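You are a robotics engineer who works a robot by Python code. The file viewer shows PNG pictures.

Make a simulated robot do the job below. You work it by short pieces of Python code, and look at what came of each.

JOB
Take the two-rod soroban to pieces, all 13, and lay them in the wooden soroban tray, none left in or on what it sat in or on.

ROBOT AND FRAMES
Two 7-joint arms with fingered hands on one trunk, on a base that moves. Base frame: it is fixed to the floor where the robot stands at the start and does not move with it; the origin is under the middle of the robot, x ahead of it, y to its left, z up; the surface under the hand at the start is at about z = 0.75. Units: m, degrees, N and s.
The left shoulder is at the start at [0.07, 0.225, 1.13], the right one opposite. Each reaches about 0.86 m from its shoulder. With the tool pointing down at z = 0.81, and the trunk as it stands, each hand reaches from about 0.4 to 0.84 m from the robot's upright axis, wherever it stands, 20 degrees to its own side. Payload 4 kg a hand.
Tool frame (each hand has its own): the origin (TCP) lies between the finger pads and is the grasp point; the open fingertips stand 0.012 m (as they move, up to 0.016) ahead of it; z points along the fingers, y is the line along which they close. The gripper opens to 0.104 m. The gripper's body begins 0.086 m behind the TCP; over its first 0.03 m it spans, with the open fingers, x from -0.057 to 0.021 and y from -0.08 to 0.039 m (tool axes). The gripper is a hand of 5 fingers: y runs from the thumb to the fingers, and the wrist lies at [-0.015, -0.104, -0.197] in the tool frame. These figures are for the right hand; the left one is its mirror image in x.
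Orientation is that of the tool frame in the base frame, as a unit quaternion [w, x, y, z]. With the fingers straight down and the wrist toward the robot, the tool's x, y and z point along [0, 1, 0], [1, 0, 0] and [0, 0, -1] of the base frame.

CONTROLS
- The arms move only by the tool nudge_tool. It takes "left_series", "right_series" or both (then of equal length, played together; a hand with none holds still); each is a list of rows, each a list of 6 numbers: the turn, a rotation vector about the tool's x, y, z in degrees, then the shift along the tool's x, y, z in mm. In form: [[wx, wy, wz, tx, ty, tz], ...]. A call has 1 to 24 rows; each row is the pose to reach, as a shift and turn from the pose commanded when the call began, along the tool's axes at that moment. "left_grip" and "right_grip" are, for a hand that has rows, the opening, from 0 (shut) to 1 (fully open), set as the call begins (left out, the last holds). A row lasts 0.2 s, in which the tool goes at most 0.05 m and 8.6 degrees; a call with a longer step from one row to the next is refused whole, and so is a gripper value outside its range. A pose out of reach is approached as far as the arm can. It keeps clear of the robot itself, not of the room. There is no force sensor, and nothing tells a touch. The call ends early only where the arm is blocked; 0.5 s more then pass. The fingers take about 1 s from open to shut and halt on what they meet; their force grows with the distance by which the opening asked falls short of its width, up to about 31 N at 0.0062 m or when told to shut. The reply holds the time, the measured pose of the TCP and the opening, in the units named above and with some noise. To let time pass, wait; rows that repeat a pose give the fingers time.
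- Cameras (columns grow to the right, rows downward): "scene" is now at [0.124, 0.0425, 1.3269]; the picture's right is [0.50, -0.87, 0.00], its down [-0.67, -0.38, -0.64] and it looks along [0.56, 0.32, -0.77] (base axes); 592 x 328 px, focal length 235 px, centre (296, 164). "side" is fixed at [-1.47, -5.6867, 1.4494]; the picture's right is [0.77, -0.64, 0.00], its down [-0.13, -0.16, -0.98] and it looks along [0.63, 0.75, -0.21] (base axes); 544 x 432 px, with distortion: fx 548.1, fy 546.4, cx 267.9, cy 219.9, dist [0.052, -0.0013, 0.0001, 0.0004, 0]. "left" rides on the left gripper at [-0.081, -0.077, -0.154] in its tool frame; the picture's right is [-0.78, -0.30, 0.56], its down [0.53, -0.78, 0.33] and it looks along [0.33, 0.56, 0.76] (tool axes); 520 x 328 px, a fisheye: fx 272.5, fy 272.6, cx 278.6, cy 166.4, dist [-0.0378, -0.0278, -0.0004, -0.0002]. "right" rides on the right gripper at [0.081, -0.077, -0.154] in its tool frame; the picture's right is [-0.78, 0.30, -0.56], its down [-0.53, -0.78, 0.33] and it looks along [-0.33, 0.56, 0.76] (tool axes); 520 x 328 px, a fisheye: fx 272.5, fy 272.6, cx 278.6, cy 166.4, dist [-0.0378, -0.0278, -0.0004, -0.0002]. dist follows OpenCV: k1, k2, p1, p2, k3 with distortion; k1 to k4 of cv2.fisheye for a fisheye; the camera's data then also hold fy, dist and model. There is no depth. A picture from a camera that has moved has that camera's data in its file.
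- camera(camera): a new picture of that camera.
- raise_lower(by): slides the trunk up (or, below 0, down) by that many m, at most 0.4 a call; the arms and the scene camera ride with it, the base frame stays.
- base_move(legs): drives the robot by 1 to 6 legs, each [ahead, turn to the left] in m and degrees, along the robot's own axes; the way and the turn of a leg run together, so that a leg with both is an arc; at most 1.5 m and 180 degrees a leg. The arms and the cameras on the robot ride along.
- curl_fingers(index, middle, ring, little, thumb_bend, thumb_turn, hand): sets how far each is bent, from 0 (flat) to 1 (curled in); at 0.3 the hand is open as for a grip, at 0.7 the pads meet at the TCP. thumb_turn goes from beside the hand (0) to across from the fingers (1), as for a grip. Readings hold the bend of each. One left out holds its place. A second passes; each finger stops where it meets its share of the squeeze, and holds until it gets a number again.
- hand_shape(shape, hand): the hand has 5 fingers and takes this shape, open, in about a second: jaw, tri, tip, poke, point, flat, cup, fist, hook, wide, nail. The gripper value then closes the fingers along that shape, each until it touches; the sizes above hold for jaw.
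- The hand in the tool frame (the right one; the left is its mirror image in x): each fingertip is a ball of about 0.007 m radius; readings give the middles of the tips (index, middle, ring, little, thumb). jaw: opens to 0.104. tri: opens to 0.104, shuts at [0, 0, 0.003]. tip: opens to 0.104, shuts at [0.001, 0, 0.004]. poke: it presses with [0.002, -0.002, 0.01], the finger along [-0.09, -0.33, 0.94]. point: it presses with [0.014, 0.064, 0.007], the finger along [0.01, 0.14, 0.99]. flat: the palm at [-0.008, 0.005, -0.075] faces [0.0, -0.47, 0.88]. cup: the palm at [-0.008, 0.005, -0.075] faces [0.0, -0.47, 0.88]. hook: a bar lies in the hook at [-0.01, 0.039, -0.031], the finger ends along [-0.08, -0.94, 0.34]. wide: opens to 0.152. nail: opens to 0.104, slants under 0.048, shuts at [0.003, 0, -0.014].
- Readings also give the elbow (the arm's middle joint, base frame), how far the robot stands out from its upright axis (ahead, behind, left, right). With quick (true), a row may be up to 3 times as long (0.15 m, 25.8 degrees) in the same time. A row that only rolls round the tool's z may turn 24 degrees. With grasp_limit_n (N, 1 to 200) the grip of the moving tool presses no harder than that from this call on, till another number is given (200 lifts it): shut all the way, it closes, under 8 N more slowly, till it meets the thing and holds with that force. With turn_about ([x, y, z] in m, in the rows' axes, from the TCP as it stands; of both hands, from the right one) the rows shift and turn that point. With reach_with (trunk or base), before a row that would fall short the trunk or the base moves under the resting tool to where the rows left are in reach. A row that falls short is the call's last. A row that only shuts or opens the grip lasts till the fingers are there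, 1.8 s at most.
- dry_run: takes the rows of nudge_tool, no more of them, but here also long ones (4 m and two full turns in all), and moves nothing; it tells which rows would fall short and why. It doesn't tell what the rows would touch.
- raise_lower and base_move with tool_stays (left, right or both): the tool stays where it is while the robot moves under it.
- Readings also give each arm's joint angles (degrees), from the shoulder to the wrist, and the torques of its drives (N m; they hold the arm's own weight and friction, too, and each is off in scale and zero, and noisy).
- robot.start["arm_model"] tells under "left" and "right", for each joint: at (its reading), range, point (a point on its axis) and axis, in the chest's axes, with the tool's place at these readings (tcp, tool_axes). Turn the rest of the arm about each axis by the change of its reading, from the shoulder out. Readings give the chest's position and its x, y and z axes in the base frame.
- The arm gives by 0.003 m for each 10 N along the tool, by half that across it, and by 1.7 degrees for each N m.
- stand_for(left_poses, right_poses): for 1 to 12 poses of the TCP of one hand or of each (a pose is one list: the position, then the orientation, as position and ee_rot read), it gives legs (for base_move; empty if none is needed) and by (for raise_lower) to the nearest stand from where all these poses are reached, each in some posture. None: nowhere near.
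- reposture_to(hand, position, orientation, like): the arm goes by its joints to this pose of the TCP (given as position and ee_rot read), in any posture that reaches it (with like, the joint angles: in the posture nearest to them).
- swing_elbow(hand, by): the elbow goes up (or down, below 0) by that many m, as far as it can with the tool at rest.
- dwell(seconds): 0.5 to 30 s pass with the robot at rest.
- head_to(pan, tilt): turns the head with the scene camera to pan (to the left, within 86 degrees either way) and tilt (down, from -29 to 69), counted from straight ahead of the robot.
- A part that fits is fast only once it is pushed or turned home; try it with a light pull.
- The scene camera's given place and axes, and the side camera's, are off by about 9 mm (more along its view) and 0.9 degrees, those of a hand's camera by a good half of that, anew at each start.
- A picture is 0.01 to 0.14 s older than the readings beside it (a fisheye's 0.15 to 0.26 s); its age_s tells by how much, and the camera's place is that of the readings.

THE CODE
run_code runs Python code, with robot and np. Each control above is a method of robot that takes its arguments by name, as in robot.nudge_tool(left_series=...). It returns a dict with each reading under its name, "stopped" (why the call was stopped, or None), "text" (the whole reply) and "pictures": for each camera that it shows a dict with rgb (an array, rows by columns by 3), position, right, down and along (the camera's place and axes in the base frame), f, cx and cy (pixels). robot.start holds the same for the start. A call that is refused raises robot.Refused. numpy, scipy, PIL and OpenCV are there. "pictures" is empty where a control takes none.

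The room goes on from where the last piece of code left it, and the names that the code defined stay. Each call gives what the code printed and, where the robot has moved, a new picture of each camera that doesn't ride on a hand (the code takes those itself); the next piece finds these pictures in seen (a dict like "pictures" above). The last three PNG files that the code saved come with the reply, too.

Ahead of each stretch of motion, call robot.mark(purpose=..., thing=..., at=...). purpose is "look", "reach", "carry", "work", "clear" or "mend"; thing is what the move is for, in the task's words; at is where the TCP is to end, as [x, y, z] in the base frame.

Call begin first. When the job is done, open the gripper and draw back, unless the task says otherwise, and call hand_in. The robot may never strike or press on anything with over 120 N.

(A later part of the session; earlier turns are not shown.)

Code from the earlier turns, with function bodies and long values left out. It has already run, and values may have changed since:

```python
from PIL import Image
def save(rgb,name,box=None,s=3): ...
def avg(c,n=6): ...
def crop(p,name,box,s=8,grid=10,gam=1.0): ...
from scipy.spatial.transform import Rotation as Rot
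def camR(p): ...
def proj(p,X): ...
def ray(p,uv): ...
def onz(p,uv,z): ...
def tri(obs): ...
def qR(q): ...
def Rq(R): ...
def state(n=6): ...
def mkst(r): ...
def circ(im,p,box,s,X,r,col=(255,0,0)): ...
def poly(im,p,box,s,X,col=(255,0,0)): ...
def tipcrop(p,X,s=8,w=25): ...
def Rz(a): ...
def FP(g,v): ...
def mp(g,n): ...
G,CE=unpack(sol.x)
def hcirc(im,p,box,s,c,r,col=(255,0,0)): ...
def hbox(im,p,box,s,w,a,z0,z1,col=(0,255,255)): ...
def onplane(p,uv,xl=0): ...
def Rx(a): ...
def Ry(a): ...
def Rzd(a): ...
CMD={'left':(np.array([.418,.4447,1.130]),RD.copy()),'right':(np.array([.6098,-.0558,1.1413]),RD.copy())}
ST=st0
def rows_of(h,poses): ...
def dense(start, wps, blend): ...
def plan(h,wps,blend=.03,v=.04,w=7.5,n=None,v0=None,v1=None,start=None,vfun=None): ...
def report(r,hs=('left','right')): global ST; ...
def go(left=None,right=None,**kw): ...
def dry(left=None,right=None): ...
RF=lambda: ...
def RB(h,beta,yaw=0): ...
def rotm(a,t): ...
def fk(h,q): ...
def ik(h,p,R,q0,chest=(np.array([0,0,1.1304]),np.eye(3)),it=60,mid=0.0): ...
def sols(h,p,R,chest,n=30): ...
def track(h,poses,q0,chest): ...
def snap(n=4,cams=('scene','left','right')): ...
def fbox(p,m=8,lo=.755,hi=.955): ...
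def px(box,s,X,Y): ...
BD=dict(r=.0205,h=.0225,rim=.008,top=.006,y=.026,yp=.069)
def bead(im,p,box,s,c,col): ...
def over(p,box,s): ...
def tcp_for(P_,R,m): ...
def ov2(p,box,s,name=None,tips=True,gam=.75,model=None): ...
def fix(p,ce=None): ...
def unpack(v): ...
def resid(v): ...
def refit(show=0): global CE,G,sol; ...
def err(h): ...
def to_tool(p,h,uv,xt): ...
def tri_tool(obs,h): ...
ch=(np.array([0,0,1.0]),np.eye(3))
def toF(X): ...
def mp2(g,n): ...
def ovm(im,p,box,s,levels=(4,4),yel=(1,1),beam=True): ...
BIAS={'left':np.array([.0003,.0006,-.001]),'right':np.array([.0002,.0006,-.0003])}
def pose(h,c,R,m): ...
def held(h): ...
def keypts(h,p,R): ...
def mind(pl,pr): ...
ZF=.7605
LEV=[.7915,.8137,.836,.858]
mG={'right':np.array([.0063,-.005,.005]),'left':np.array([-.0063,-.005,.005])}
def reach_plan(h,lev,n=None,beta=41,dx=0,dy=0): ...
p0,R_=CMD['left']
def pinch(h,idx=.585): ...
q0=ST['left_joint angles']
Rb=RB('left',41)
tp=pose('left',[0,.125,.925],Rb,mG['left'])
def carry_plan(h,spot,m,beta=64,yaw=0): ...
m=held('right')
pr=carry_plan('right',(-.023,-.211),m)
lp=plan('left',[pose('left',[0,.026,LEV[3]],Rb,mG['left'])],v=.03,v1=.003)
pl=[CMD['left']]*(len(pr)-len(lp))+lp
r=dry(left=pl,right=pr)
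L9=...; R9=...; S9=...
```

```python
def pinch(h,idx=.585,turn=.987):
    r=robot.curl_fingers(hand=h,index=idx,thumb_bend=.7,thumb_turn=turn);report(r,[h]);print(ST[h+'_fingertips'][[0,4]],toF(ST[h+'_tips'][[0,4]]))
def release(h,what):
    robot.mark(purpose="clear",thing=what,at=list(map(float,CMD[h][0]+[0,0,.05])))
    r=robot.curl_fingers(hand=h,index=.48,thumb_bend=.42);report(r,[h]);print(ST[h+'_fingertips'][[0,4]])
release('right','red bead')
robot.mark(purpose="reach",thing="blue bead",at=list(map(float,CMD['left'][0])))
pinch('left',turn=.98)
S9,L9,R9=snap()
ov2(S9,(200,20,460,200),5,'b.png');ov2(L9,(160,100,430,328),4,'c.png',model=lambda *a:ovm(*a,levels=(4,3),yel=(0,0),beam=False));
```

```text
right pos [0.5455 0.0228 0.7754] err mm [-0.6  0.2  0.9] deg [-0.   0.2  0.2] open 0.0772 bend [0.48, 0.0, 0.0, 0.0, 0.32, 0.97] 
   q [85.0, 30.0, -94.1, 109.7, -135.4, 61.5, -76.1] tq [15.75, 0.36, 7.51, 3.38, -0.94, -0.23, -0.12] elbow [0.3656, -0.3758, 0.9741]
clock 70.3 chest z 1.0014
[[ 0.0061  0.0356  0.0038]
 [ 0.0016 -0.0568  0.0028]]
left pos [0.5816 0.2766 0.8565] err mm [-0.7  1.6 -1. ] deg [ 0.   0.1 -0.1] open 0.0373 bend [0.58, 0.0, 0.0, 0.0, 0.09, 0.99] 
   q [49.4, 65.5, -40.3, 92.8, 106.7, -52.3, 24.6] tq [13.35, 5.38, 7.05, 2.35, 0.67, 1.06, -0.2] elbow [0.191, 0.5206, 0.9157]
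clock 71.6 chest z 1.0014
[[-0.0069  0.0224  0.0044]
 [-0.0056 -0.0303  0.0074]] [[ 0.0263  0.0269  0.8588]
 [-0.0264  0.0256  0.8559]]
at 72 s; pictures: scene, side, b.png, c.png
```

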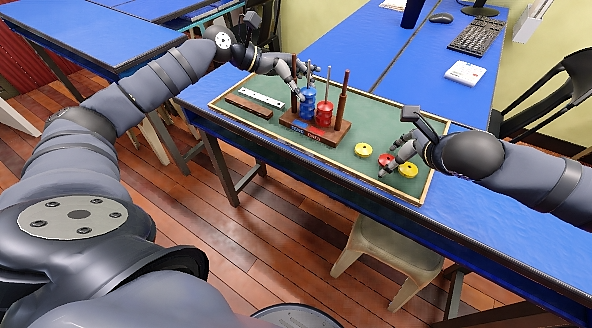

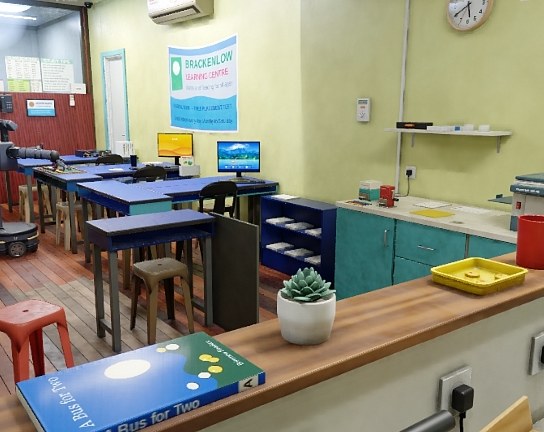

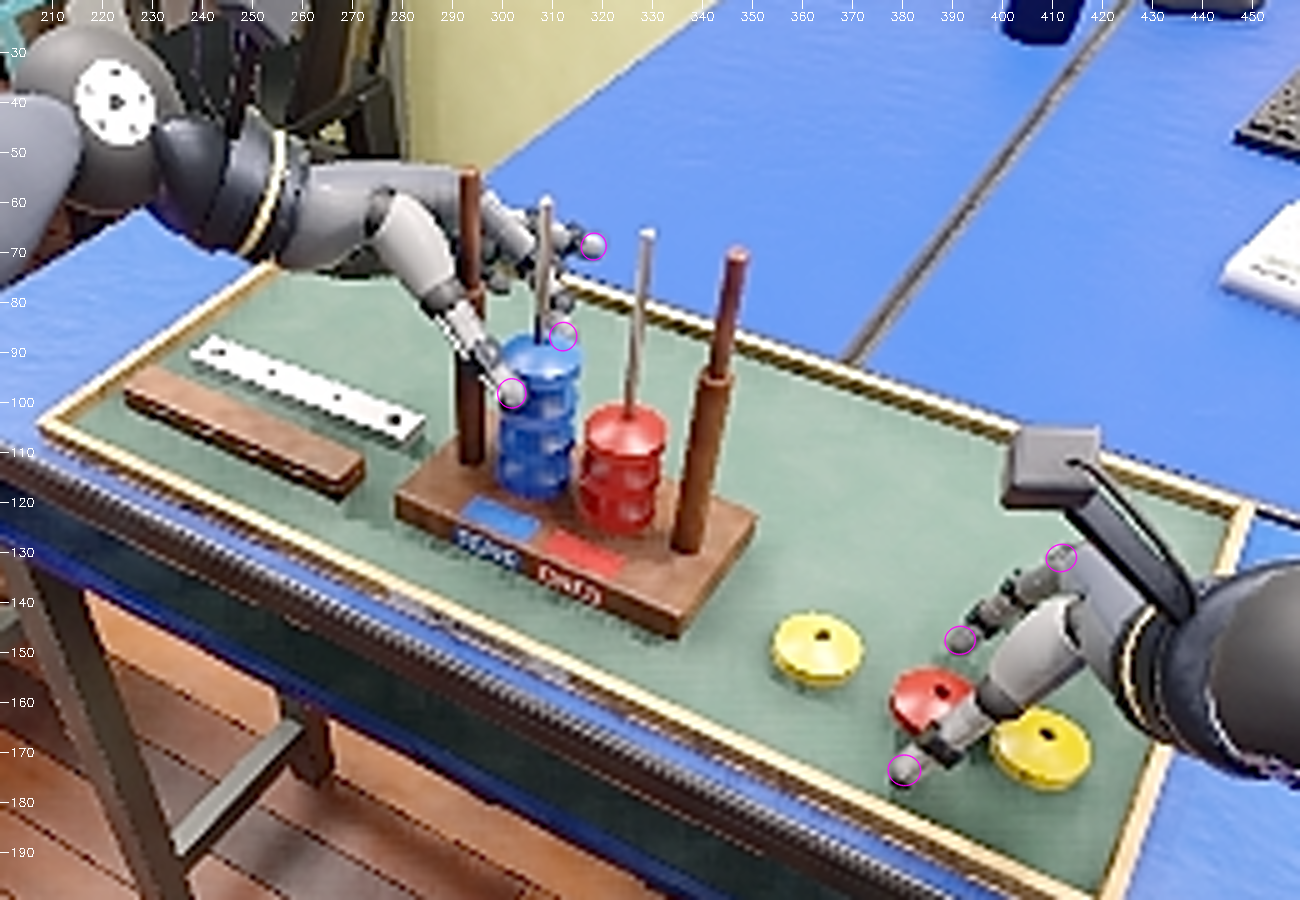

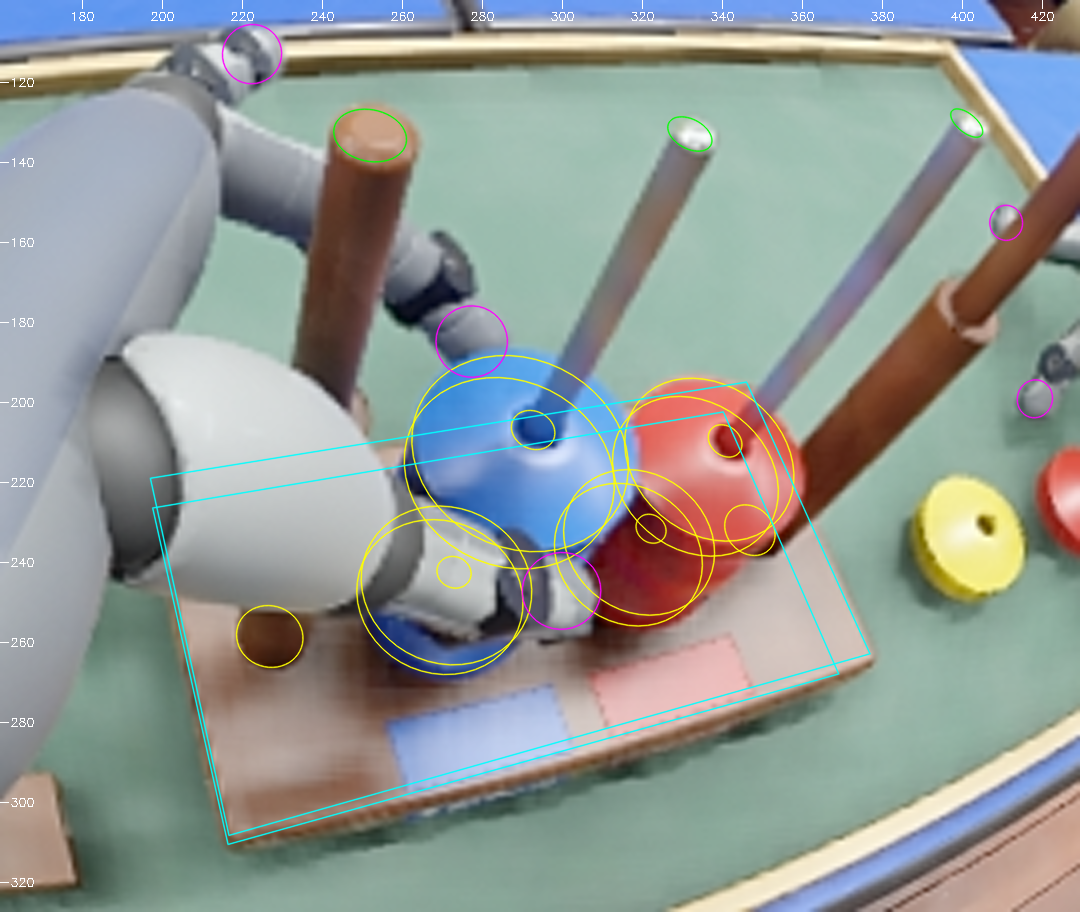

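```python
cnt={'left':4,'right':3}
def look(h,carry_h=None):
    global S9,L9,R9
    S9,L9,R9=snap(3);mod=lambda *a:ovm(*a,levels=(cnt['left'],cnt['right']),yel=(0,0),beam=False)
    a=ov2(L9,(160,100,430,328),3,model=mod if h=='left' else None);b=ov2(R9,(130,100,400,328),3,model=mod if h=='right' else None)
    Image.fromarray(np.hstack([a,b])).save('a.png');ov2(S9,(200,20,460,200),5,'b.png',tips=False)
def swap(h,spot,yaw=0,dx=0,dy=0,beta=64):
    o='left' if h=='right' else 'right';col={'left':'blue','right':'red'}
    m=held(h);P_={h:carry_plan(h,spot,m,beta,yaw)}
    if cnt[o]>0:
        rp=reach_plan(o,cnt[o]-1,dx=dx,dy=dy);P_[o]=[CMD[o]]*max(0,len(P_[h])-len(rp)-1)+rp
        print(len(P_[h]),len(rp),mind(P_['left'],P_['right']))
    r=dry(**P_)
    if 'every row' not in r['text']: return
    robot.mark(purpose="carry",thing=col[h]+" bead to the soroban tray"+(", the other hand reaching for a "+col[o]+" bead" if cnt[o] else ""),at=list(map(float,P_[h][-1][0])))
    go(**P_);cnt[h]-=1
    print(ST[h+'_fingertips'][[0,4]],toF(ST[h+'_tips'][[0,4]]),toF(ST[o+'_tips'][[0,4]]));look(o)
swap('left',(.095,.152),20)
```

```text
15 9 [0.27 0.26 0.26 0.25 0.25 0.27 0.3  0.32 0.29 0.25 0.22 0.2  0.19 0.19 0.19]
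every row is in reach
left fingertips at the last pose, as now bent (base frame): [[0.703, 0.396, 0.776], [0.776, 0.445, 0.788], [0.762, 0.464, 0.783], [0.734, 0.481, 0.786], [0.653, 0.381, 0.772]]
right fingertips at the last pose, as now bent (base frame): [[0.615, 0.212, 0.837], [0.683, 0.18, 0.839], [0.674, 0.162, 0.825], [0.651, 0.141, 0.819], [0.523, 0.214, 0.834]]
left pos [0.682  0.3978 0.7753] err mm [ 2.   0.8 -0.8] deg [-0.1  0.2 -0.1] open 0.0371 bend [0.56, 0.0, 0.0, 0.0, 0.33, 1.0] 
   q [60.8, 56.8, -52.2, 72.2, 75.0, -53.0, 33.7] tq [15.99, 5.44, 5.8, 3.11, -0.06, 0.69, -0.19] elbow [0.2454, 0.4945, 0.9148]
right pos [0.5774 0.2079 0.834 ] err mm [-1.3  0.6 -0.8] deg [ 0.1 -0.1  0.1] open 0.077 bend [0.48, 0.0, 0.0, 0.0, 0.33, 0.98] 
   q [79.9, 7.4, -86.3, 88.5, -144.3, 49.6, -62.8] tq [16.71, -0.76, 7.79, 3.71, -0.97, -0.38, -0.07] elbow [0.3957, -0.2475, 0.9433]
clock 75.0 chest z 1.0006
[[-0.0064  0.0253  0.0033]
 [ 0.0127 -0.0245  0.0047]] [[0.1238 0.1632 0.7751]
 [0.0713 0.1618 0.7656]] [[ 0.0391 -0.0271  0.8362]
 [-0.0533 -0.0309  0.8333]]
at 75 s; pictures: scene, side, a.png, b.png
```

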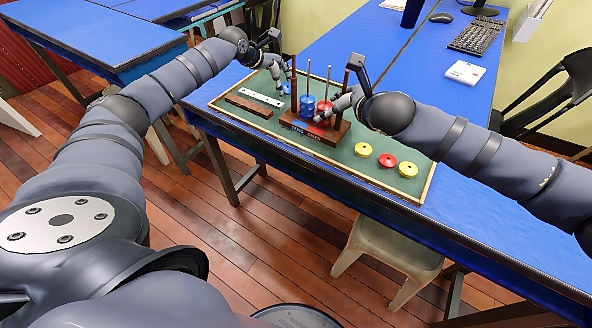

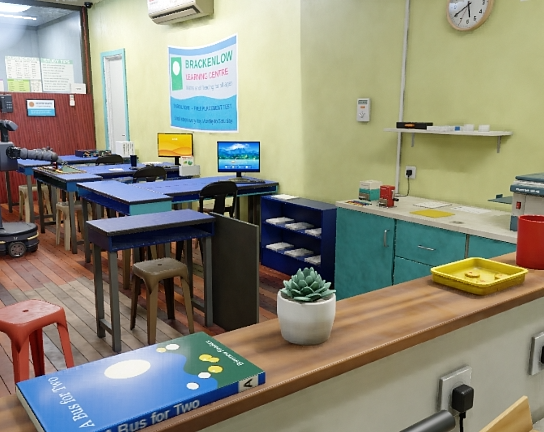

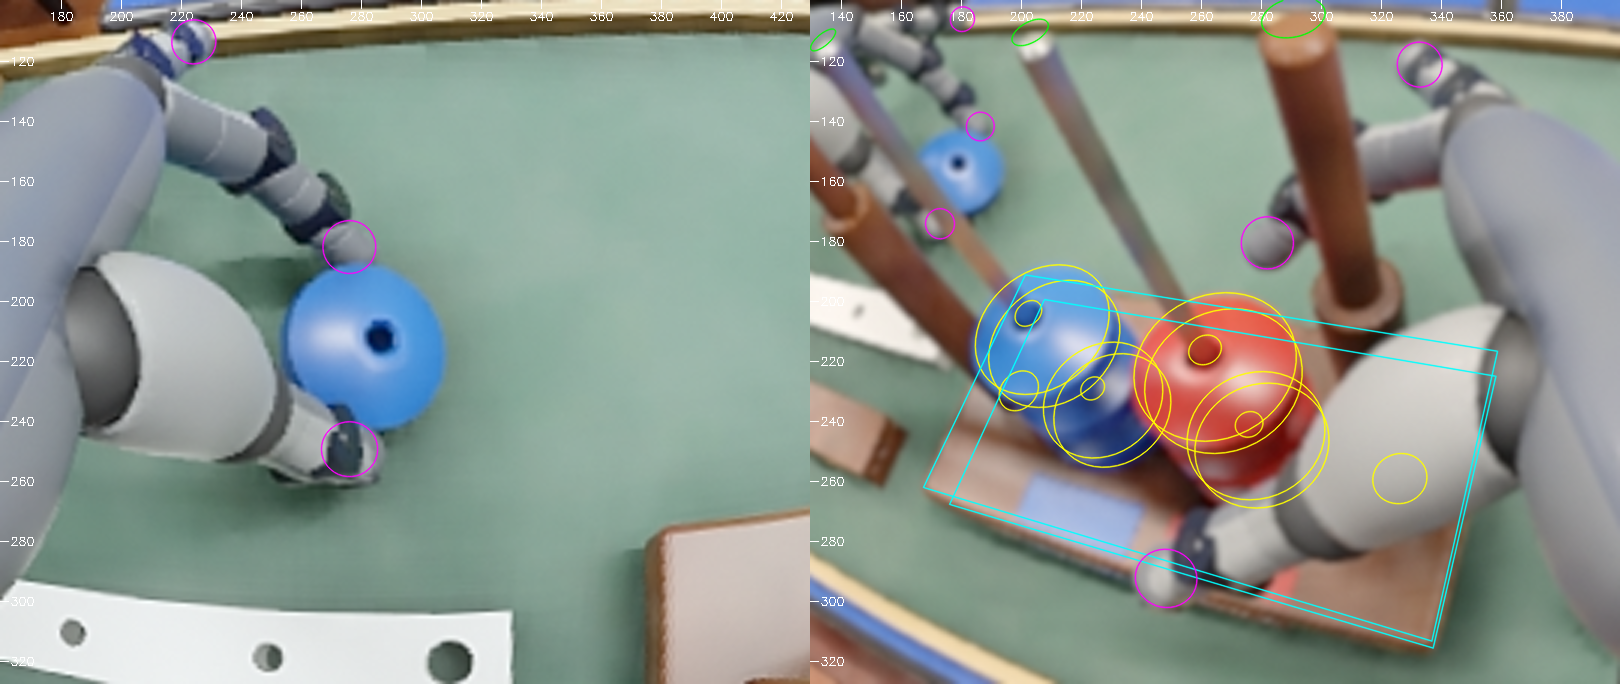

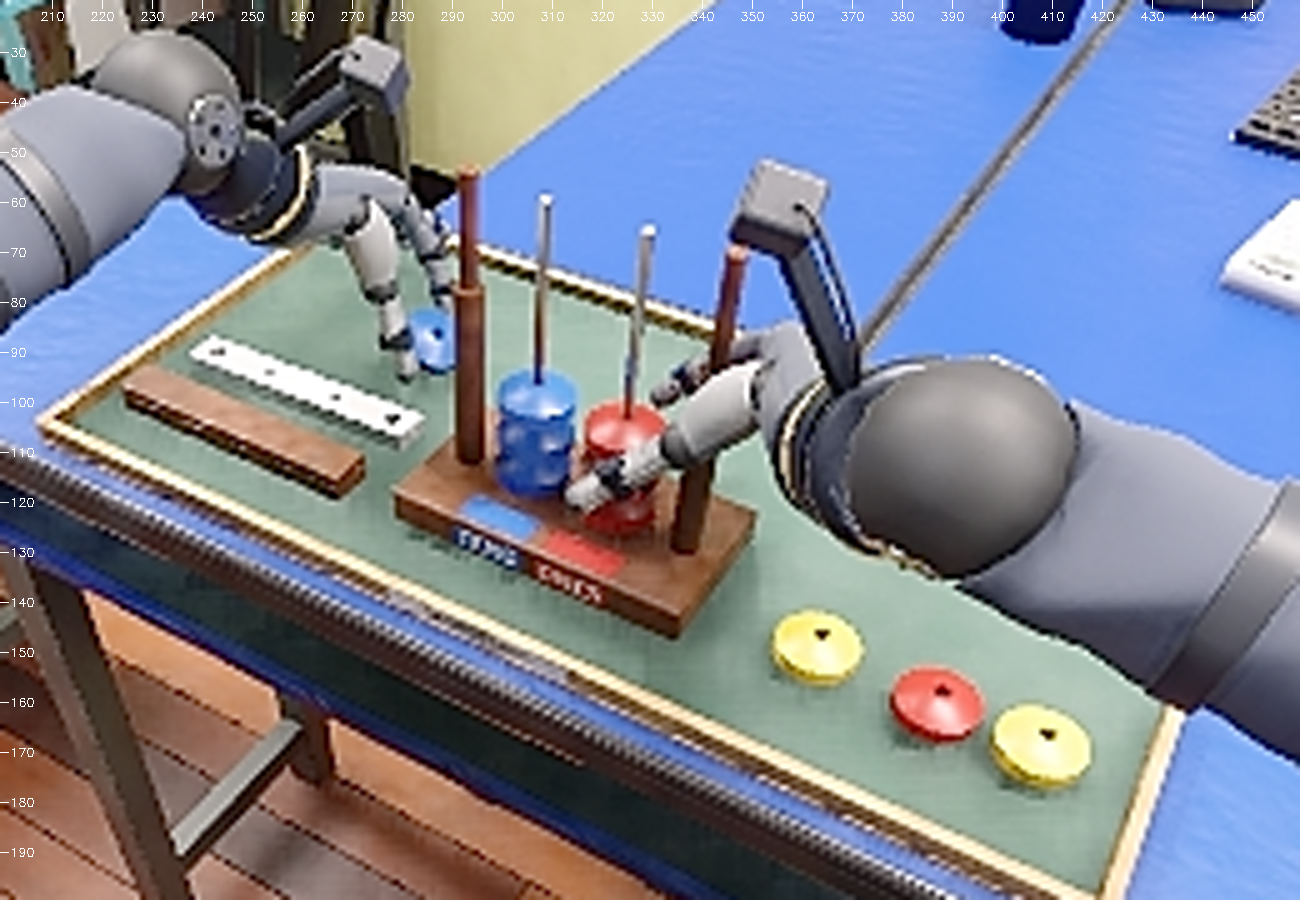

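```python
def release(h,what):
    robot.mark(purpose="clear",thing=what,at=list(map(float,CMD[h][0]+[0,0,.05])))
    r=robot.curl_fingers(hand=h,index=.48,thumb_bend=.42);report(r,[h]);print(ST[h+'_fingertips'][[0,4]])
def grab(h,**k):
    robot.mark(purpose="reach",thing={'left':'blue','right':'red'}[h]+" bead",at=list(map(float,CMD[h][0])));pinch(h,**k)
def raise_on_rod(h,spot,z1=.93):
    m=held(h);p0,R_=CMD[h];c0=toF(p0+BIAS[h]+R_@m)
    n=int(np.ceil((z1-c0[2])/.02))+1;t=np.linspace(0,1,n+1)[1:];s=.5*t+.5*(3*t**2-2*t**3)
    robot.mark(purpose="carry",thing={'left':'blue','right':'red'}[h]+" bead to the soroban tray",at=list(map(float,FP(G,[spot[0],spot[1],.775]))))
    go(**{h:[(p0+[0,0,(z1-c0[2])*f],R_) for f in s]});print(ST[h+'_fingertips'][[0,4]],toF(ST[h+'_tips'][[0,4]]))
release('left','blue bead');grab('right',turn=.982)
f=ST['right_fingertips']
if .035<ST['right_opening']<.040 and abs(f[0][0]-f[4][0])<.005: raise_on_rod('right',(.085,-.26))
look('right')
```

```text
left pos [0.6807 0.3978 0.7769] err mm [0.7 0.8 0.8] deg [-0.1  0.2 -0.1] open 0.0547 bend [0.48, 0.0, 0.0, 0.0, 0.33, 1.0] 
   q [60.8, 56.9, -52.2, 72.3, 75.0, -53.1, 33.8] tq [15.76, 5.59, 6.43, 2.22, -0.07, 0.8, -0.23] elbow [0.2469, 0.4923, 0.9172]
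clock 76.0 chest z 1.0006
[[-0.0052  0.0361  0.0037]
 [-0.0049 -0.0345  0.0053]]
right pos [0.58   0.2073 0.8332] err mm [ 1.3 -0.  -1.6] deg [-0.  -0.1  0.2] open 0.0388 bend [0.6, 0.0, 0.0, 0.0, 0.33, 1.0] 
   q [79.9, 7.5, -86.3, 88.4, -144.3, 49.6, -62.9] tq [16.83, -1.69, 7.78, 4.13, -0.59, -0.87, -0.12] elbow [0.3957, -0.2475, 0.9433]
clock 77.3 chest z 1.0006
[[ 0.0066  0.0198  0.0044]
 [ 0.0041 -0.033   0.006 ]] [[ 0.0259 -0.0267  0.8353]
 [-0.0269 -0.0273  0.8323]]
right pos [0.579  0.2081 0.9289] err mm [ 0.3  0.8 -0.8] deg [ 0.  -0.1  0.1] open 0.0419 bend [0.58, 0.0, 0.0, 0.0, 0.33, 1.0] 
   q [89.6, 6.8, -81.2, 88.1, -131.9, 54.9, -68.0] tq [16.67, -0.12, 7.82, 2.36, -0.91, -0.66, -0.17] elbow [0.4016, -0.2448, 1.0006]
clock 79.0 chest z 1.0006
[[ 0.0054  0.0232  0.0045]
 [-0.0029 -0.0336  0.0061]] [[ 0.0283 -0.0267  0.9301]
 [-0.0285 -0.0311  0.9226]]
at 79 s; pictures: scene, side, a.png, b.png
```

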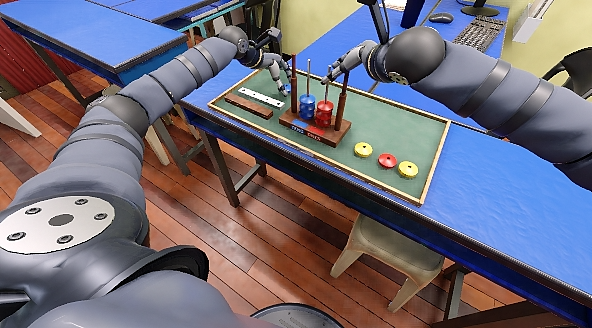

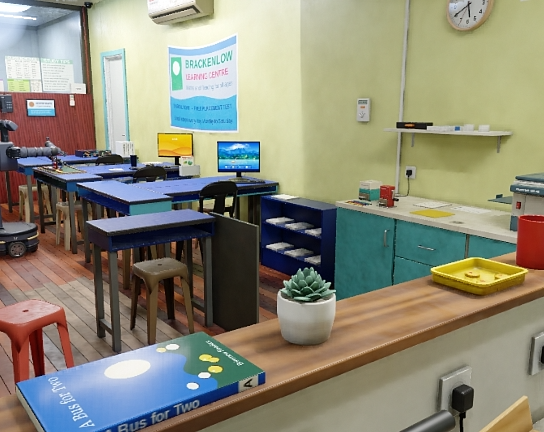

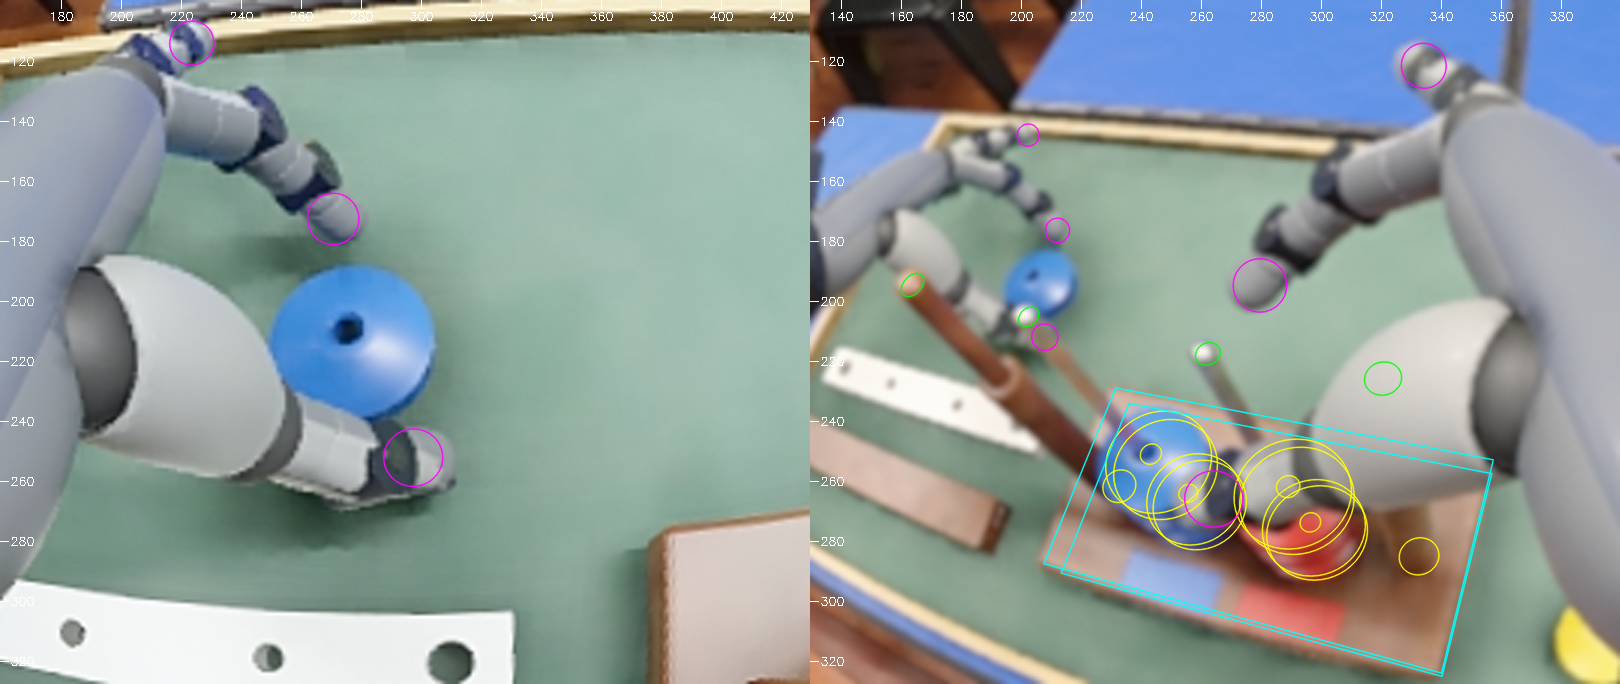

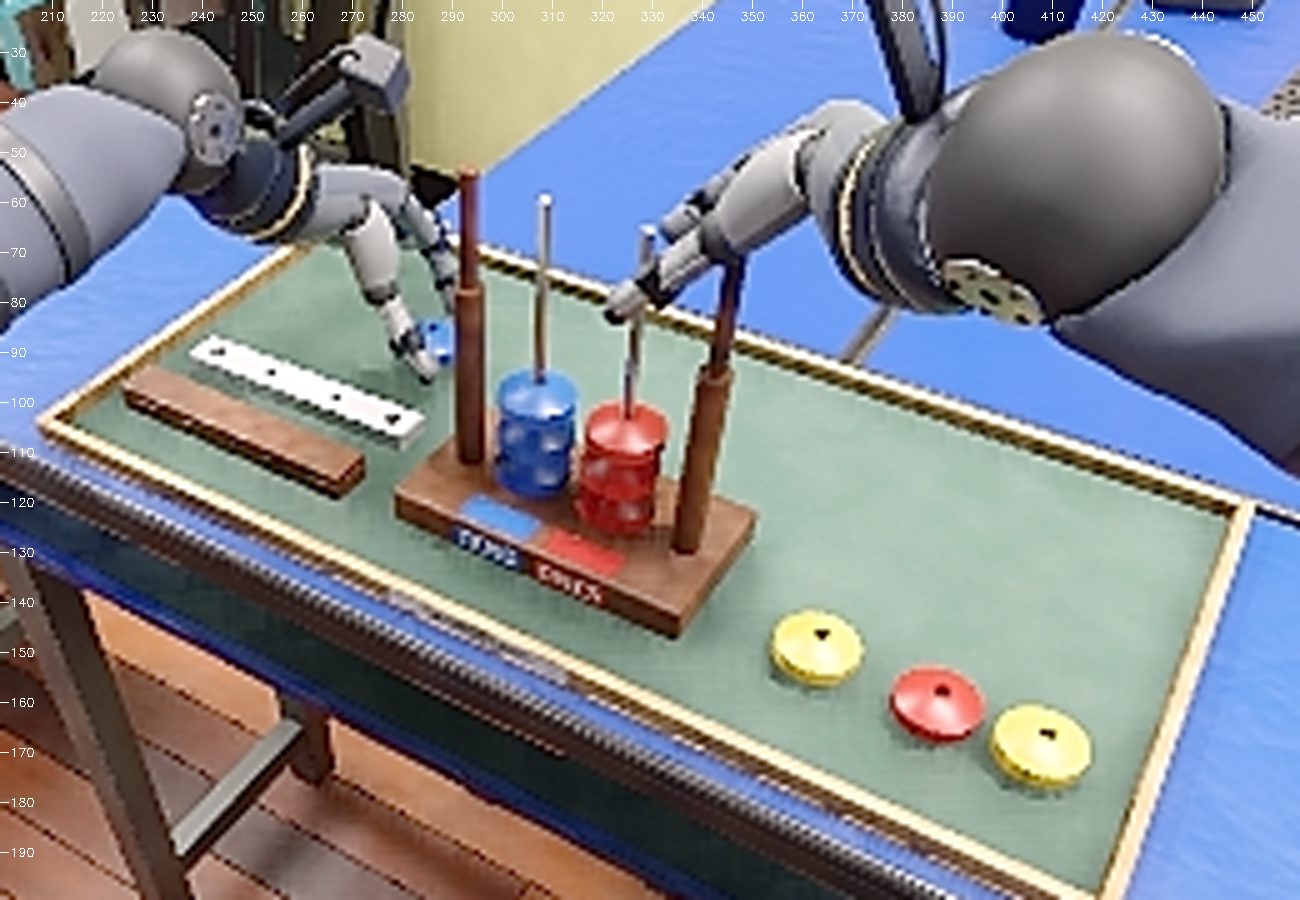

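```python
def tool_circ(im,p,box,s,h,c,r,col):
    st=p['st'];circ(im,p,box,s,st[h+'_position']+st[h+'_R']@np.array(c),r,col)
box=(225,160,400,310)
im=crop(R9,'a.png',box,6,gam=.9)
print(R9['st']['right_fingertips'][4])
# thumb outline points in this picture, on the plane of the thumb
im2=crop(L9,'b.png',(160,150,335,300),6,gam=.9)
crop(S9,'c.png',(305,25,405,125),10,gam=.8);
```

```text
[-0.0029 -0.0336  0.0061]
at 79 s; pictures: a.png, b.png, c.png
```

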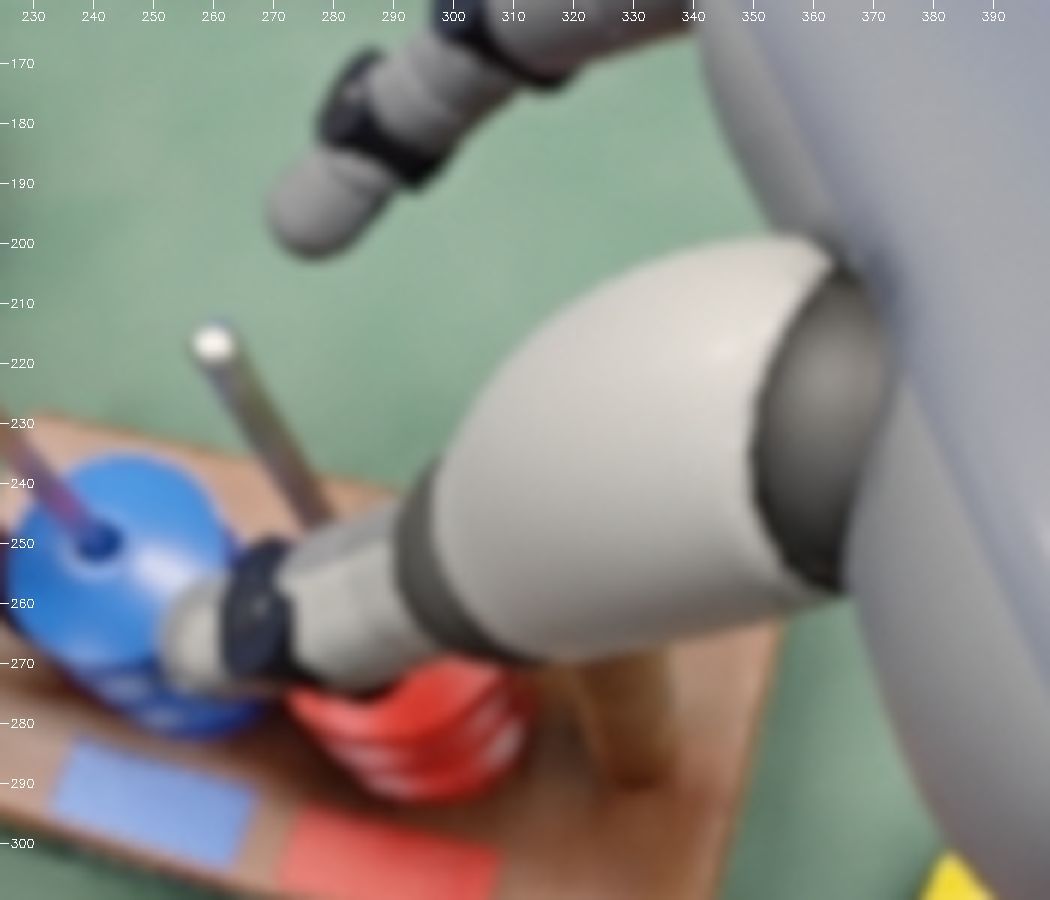

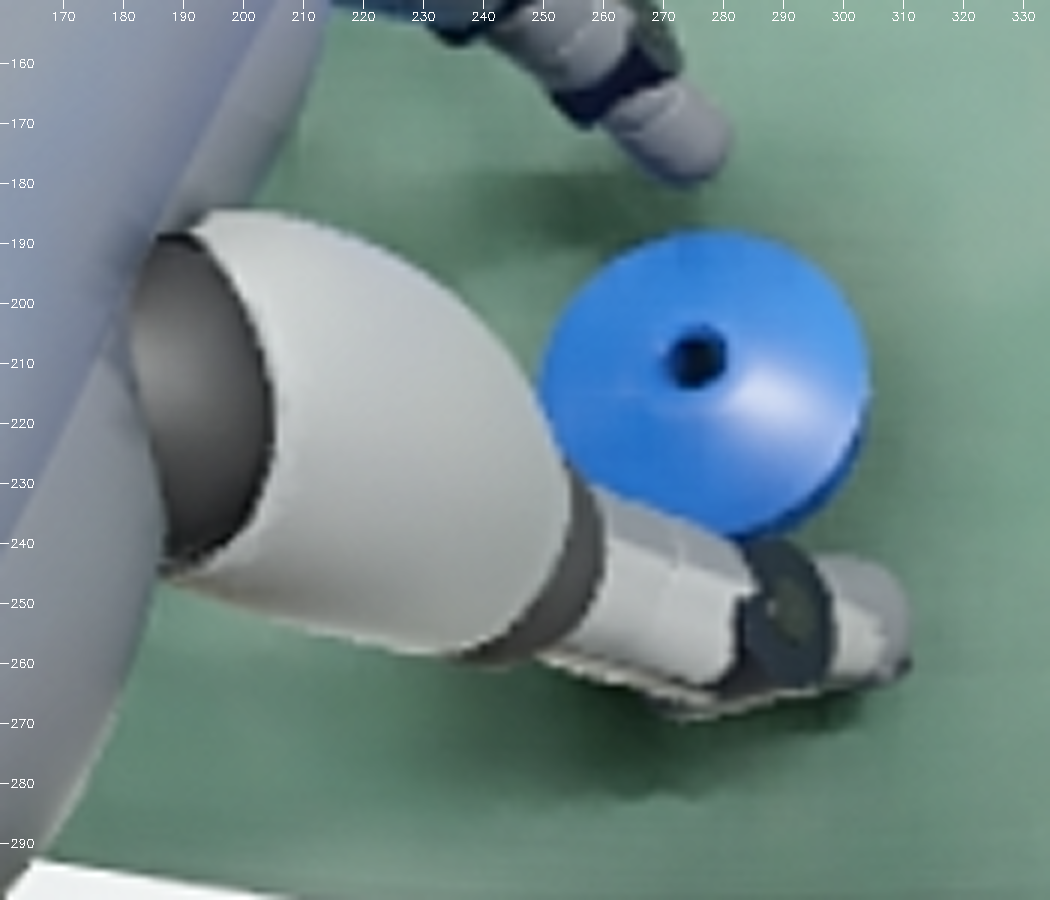

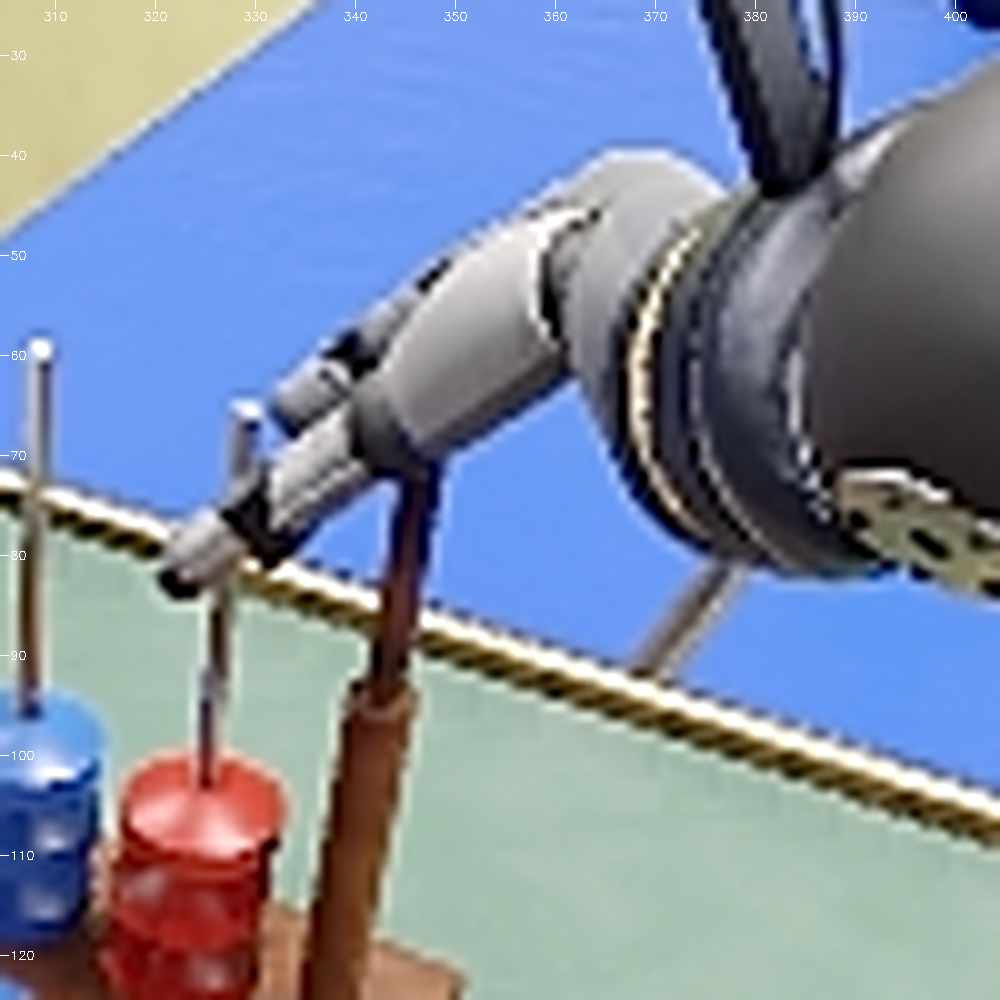

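```python
def sph(p,h,uv1,uv2,xt):
    c=to_tool(p,h,(np.array(uv1)+np.array(uv2))/2,xt);pf=fix(p);st=p['st']
    d=np.linalg.norm(st[h+'_position']+st[h+'_R']@c-pf['position']);return c,d*np.arccos(ray(pf,uv1)@ray(pf,uv2))/2
b=(225,160)
print('right, free at 0.7, tip',R9['st']['right_fingertips'][4])
for n,u1,u2,xt in [('base',(820,245),(850,597),.006),('thick1',(660,255),(740,625),.004),('thick2',(530,330),(630,650),.003),('MCP',(425,470),(520,655),.001),('prox',(340,522),(390,688),0),('IP',(255,540),(270,690),-.002)]:
    print(n,*sph(R9,'right',px(b,6,*u1),px(b,6,*u2),xt))
b=(130,100)
print('right at red4 pinch, tip (0.0078,-0.0311,0.0076)')
for n,u1,u2,xt in [('base',(935,420),(940,632),.006),('thick1',(810,410),(850,652),.006),('thick2',(720,460),(770,660),.006),('MCP',(660,530),(700,660),.007)]:
    print(n,*sph(R9,'right',px(b,4,*u1),px(b,4,*u2),xt))
b=(160,150)
print('left now, tip',L9['st']['left_fingertips'][4])
for n,u1,u2,xt in [('base',(200,225),(160,575),-.006),('thick1',(380,245),(290,625),-.006),('thick2',(490,330),(390,645),-.006),('MCP',(575,475),(480,660),-.005)]:
    print(n,*sph(L9,'left',px(b,6,*u1),px(b,6,*u2),xt))
```

```text
right, free at 0.7, tip [-0.0029 -0.0336  0.0061]
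base [ 0.006  -0.0245 -0.0891] 0.013416098550517145
thick1 [ 0.004  -0.0222 -0.0724] 0.01601833501439745
thick2 [ 0.003  -0.0241 -0.0572] 0.015353749671790682
MCP [ 0.001  -0.0289 -0.0414] 0.010273860453408022
prox [ 0.     -0.0319 -0.0236] 0.009323386701740245
IP [-0.002  -0.0312  0.0003] 0.009106586506914052
right at red4 pinch, tip (0.0078,-0.0311,0.0076)
base [ 0.006  -0.0253 -0.0894] 0.012003967375975814
thick1 [ 0.006  -0.0226 -0.0715] 0.015461464068591477
thick2 [ 0.006  -0.0243 -0.0561] 0.014045986023972227
MCP [ 0.007  -0.0287 -0.0451] 0.009686152385209746
left now, tip [-0.0037 -0.0333  0.0057]
base [-0.006  -0.026  -0.0899] 0.013437420483077805
thick1 [-0.006  -0.0253 -0.0733] 0.016328122845445707
thick2 [-0.006  -0.028  -0.0614] 0.014609245485246777
MCP [-0.005  -0.0339 -0.0506] 0.00963076745993656
at 79 s; pictures: none, as the robot has not moved
```

```python
mG={'right':np.array([.0058,-.010,.005]),'left':np.array([-.0058,-.010,.005])};YAW={'left':24,'right':-24}
Rg={h:RB(h,41,YAW[h]) for h in YAW}
def post_in_tool(h):
    sg=1 if h=='left' else -1;R=Rg[h];p,_=pose(h,[0,sg*BD['y'],.8],R,mG[h])
    for dz in (.02,.035,.05,.065): print('  ',R.T@(FP(G,[0,sg*BD['yp'],.8+dz])-p-BIAS[h]))
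post_in_tool('right');post_in_tool('left')
m=mG['right']
dry(right=[pose('right',[0,-.026,z],Rg['right'],m) for z in (.9,.836,.7915,.984)]+[pose('right',[.085,-.26,.775],RB('right',64,-10),m)])
dry(left=[pose('left',[0,.026,z],Rg['left'],mG['left']) for z in (.9,.836,.7915,.984)]);
```

```text
[-0.0043  0.0071 -0.0371]
   [ 0.007   0.0071 -0.0469]
   [ 0.0184  0.0071 -0.0568]
   [ 0.0297  0.0071 -0.0666]
   [ 0.0043  0.0071 -0.0371]
   [-0.007   0.0071 -0.0469]
   [-0.0184  0.0071 -0.0568]
   [-0.0297  0.0071 -0.0666]
every row is in reach
right fingertips at the last pose, as now bent (base frame): [[0.678, -0.03, 0.776], [0.753, -0.074, 0.789], [0.74, -0.094, 0.784], [0.714, -0.112, 0.787], [0.621, -0.024, 0.77]]
every row is in reach
left fingertips at the last pose, as now bent (base frame): [[0.62, 0.284, 0.986], [0.675, 0.336, 0.988], [0.661, 0.35, 0.975], [0.632, 0.364, 0.967], [0.555, 0.26, 0.984]]
at 79 s; pictures: scene, side
```

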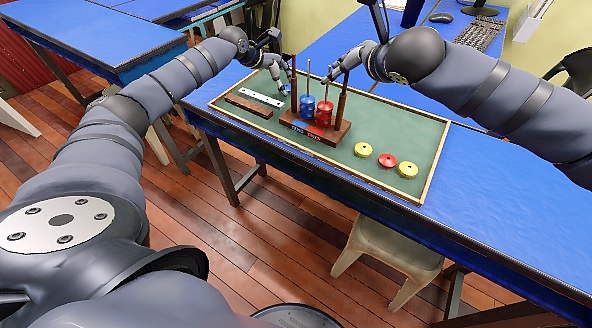

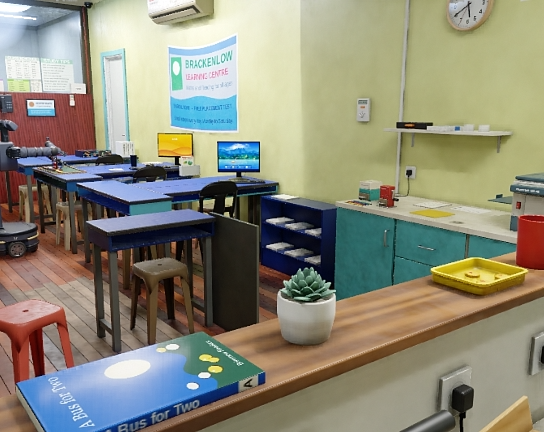

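```python
t=pose('right',[0,-.026,LEV[2]+.0005],Rg['right'],mG['right'])
robot.mark(purpose="mend",thing="red bead that slipped back down its rod",at=list(map(float,t[0])))
r=robot.curl_fingers(hand='right',index=.5,thumb_bend=.38);report(r,['right']);print(ST['right_fingertips'][[0,4]])
if ST['right_fingertips'][4][1]<-.046:
    go(right=plan('right',[pose('right',[0,-.026,.875],Rg['right'],mG['right']),t],v=.03,v1=.003));print(ST['right_fingertips'][[0,4]],ST['left_fingertips'][[0,4]])
    look('right')
```

```text
right pos [0.579  0.2083 0.9284] err mm [ 0.3  1.  -1.3] deg [ 0.  -0.1  0.1] open 0.0702 bend [0.5, 0.0, 0.0, 0.0, 0.33, 1.0] 
   q [89.5, 6.8, -81.3, 88.1, -131.9, 54.9, -67.9] tq [17.2, 0.07, 7.65, 2.38, -0.84, -0.57, -0.17] elbow [0.4003, -0.2458, 1.0021]
clock 79.8 chest z 1.0006
[[ 0.006   0.0328  0.0046]
 [ 0.0025 -0.0526  0.0035]]
right pos [0.578  0.2038 0.8353] err mm [-1.6 -0.4 -0.4] deg [ 0.2 -0.1  0.3] open 0.0699 bend [0.5, 0.0, 0.0, 0.0, 0.33, 1.0] 
   q [81.6, -0.8, -89.4, 89.6, -155.5, 75.3, -37.5] tq [15.72, -1.36, 7.54, 2.79, -1.13, -0.09, -0.19] elbow [0.3974, -0.2008, 0.9536]
clock 81.5 chest z 1.0006
[[ 0.006   0.0328  0.0046]
 [ 0.0033 -0.0519  0.004 ]] [[-0.0052  0.0361  0.0037]
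 [-0.0037 -0.0333  0.0057]]
at 81 s; pictures: scene, side, a.png, b.png
```

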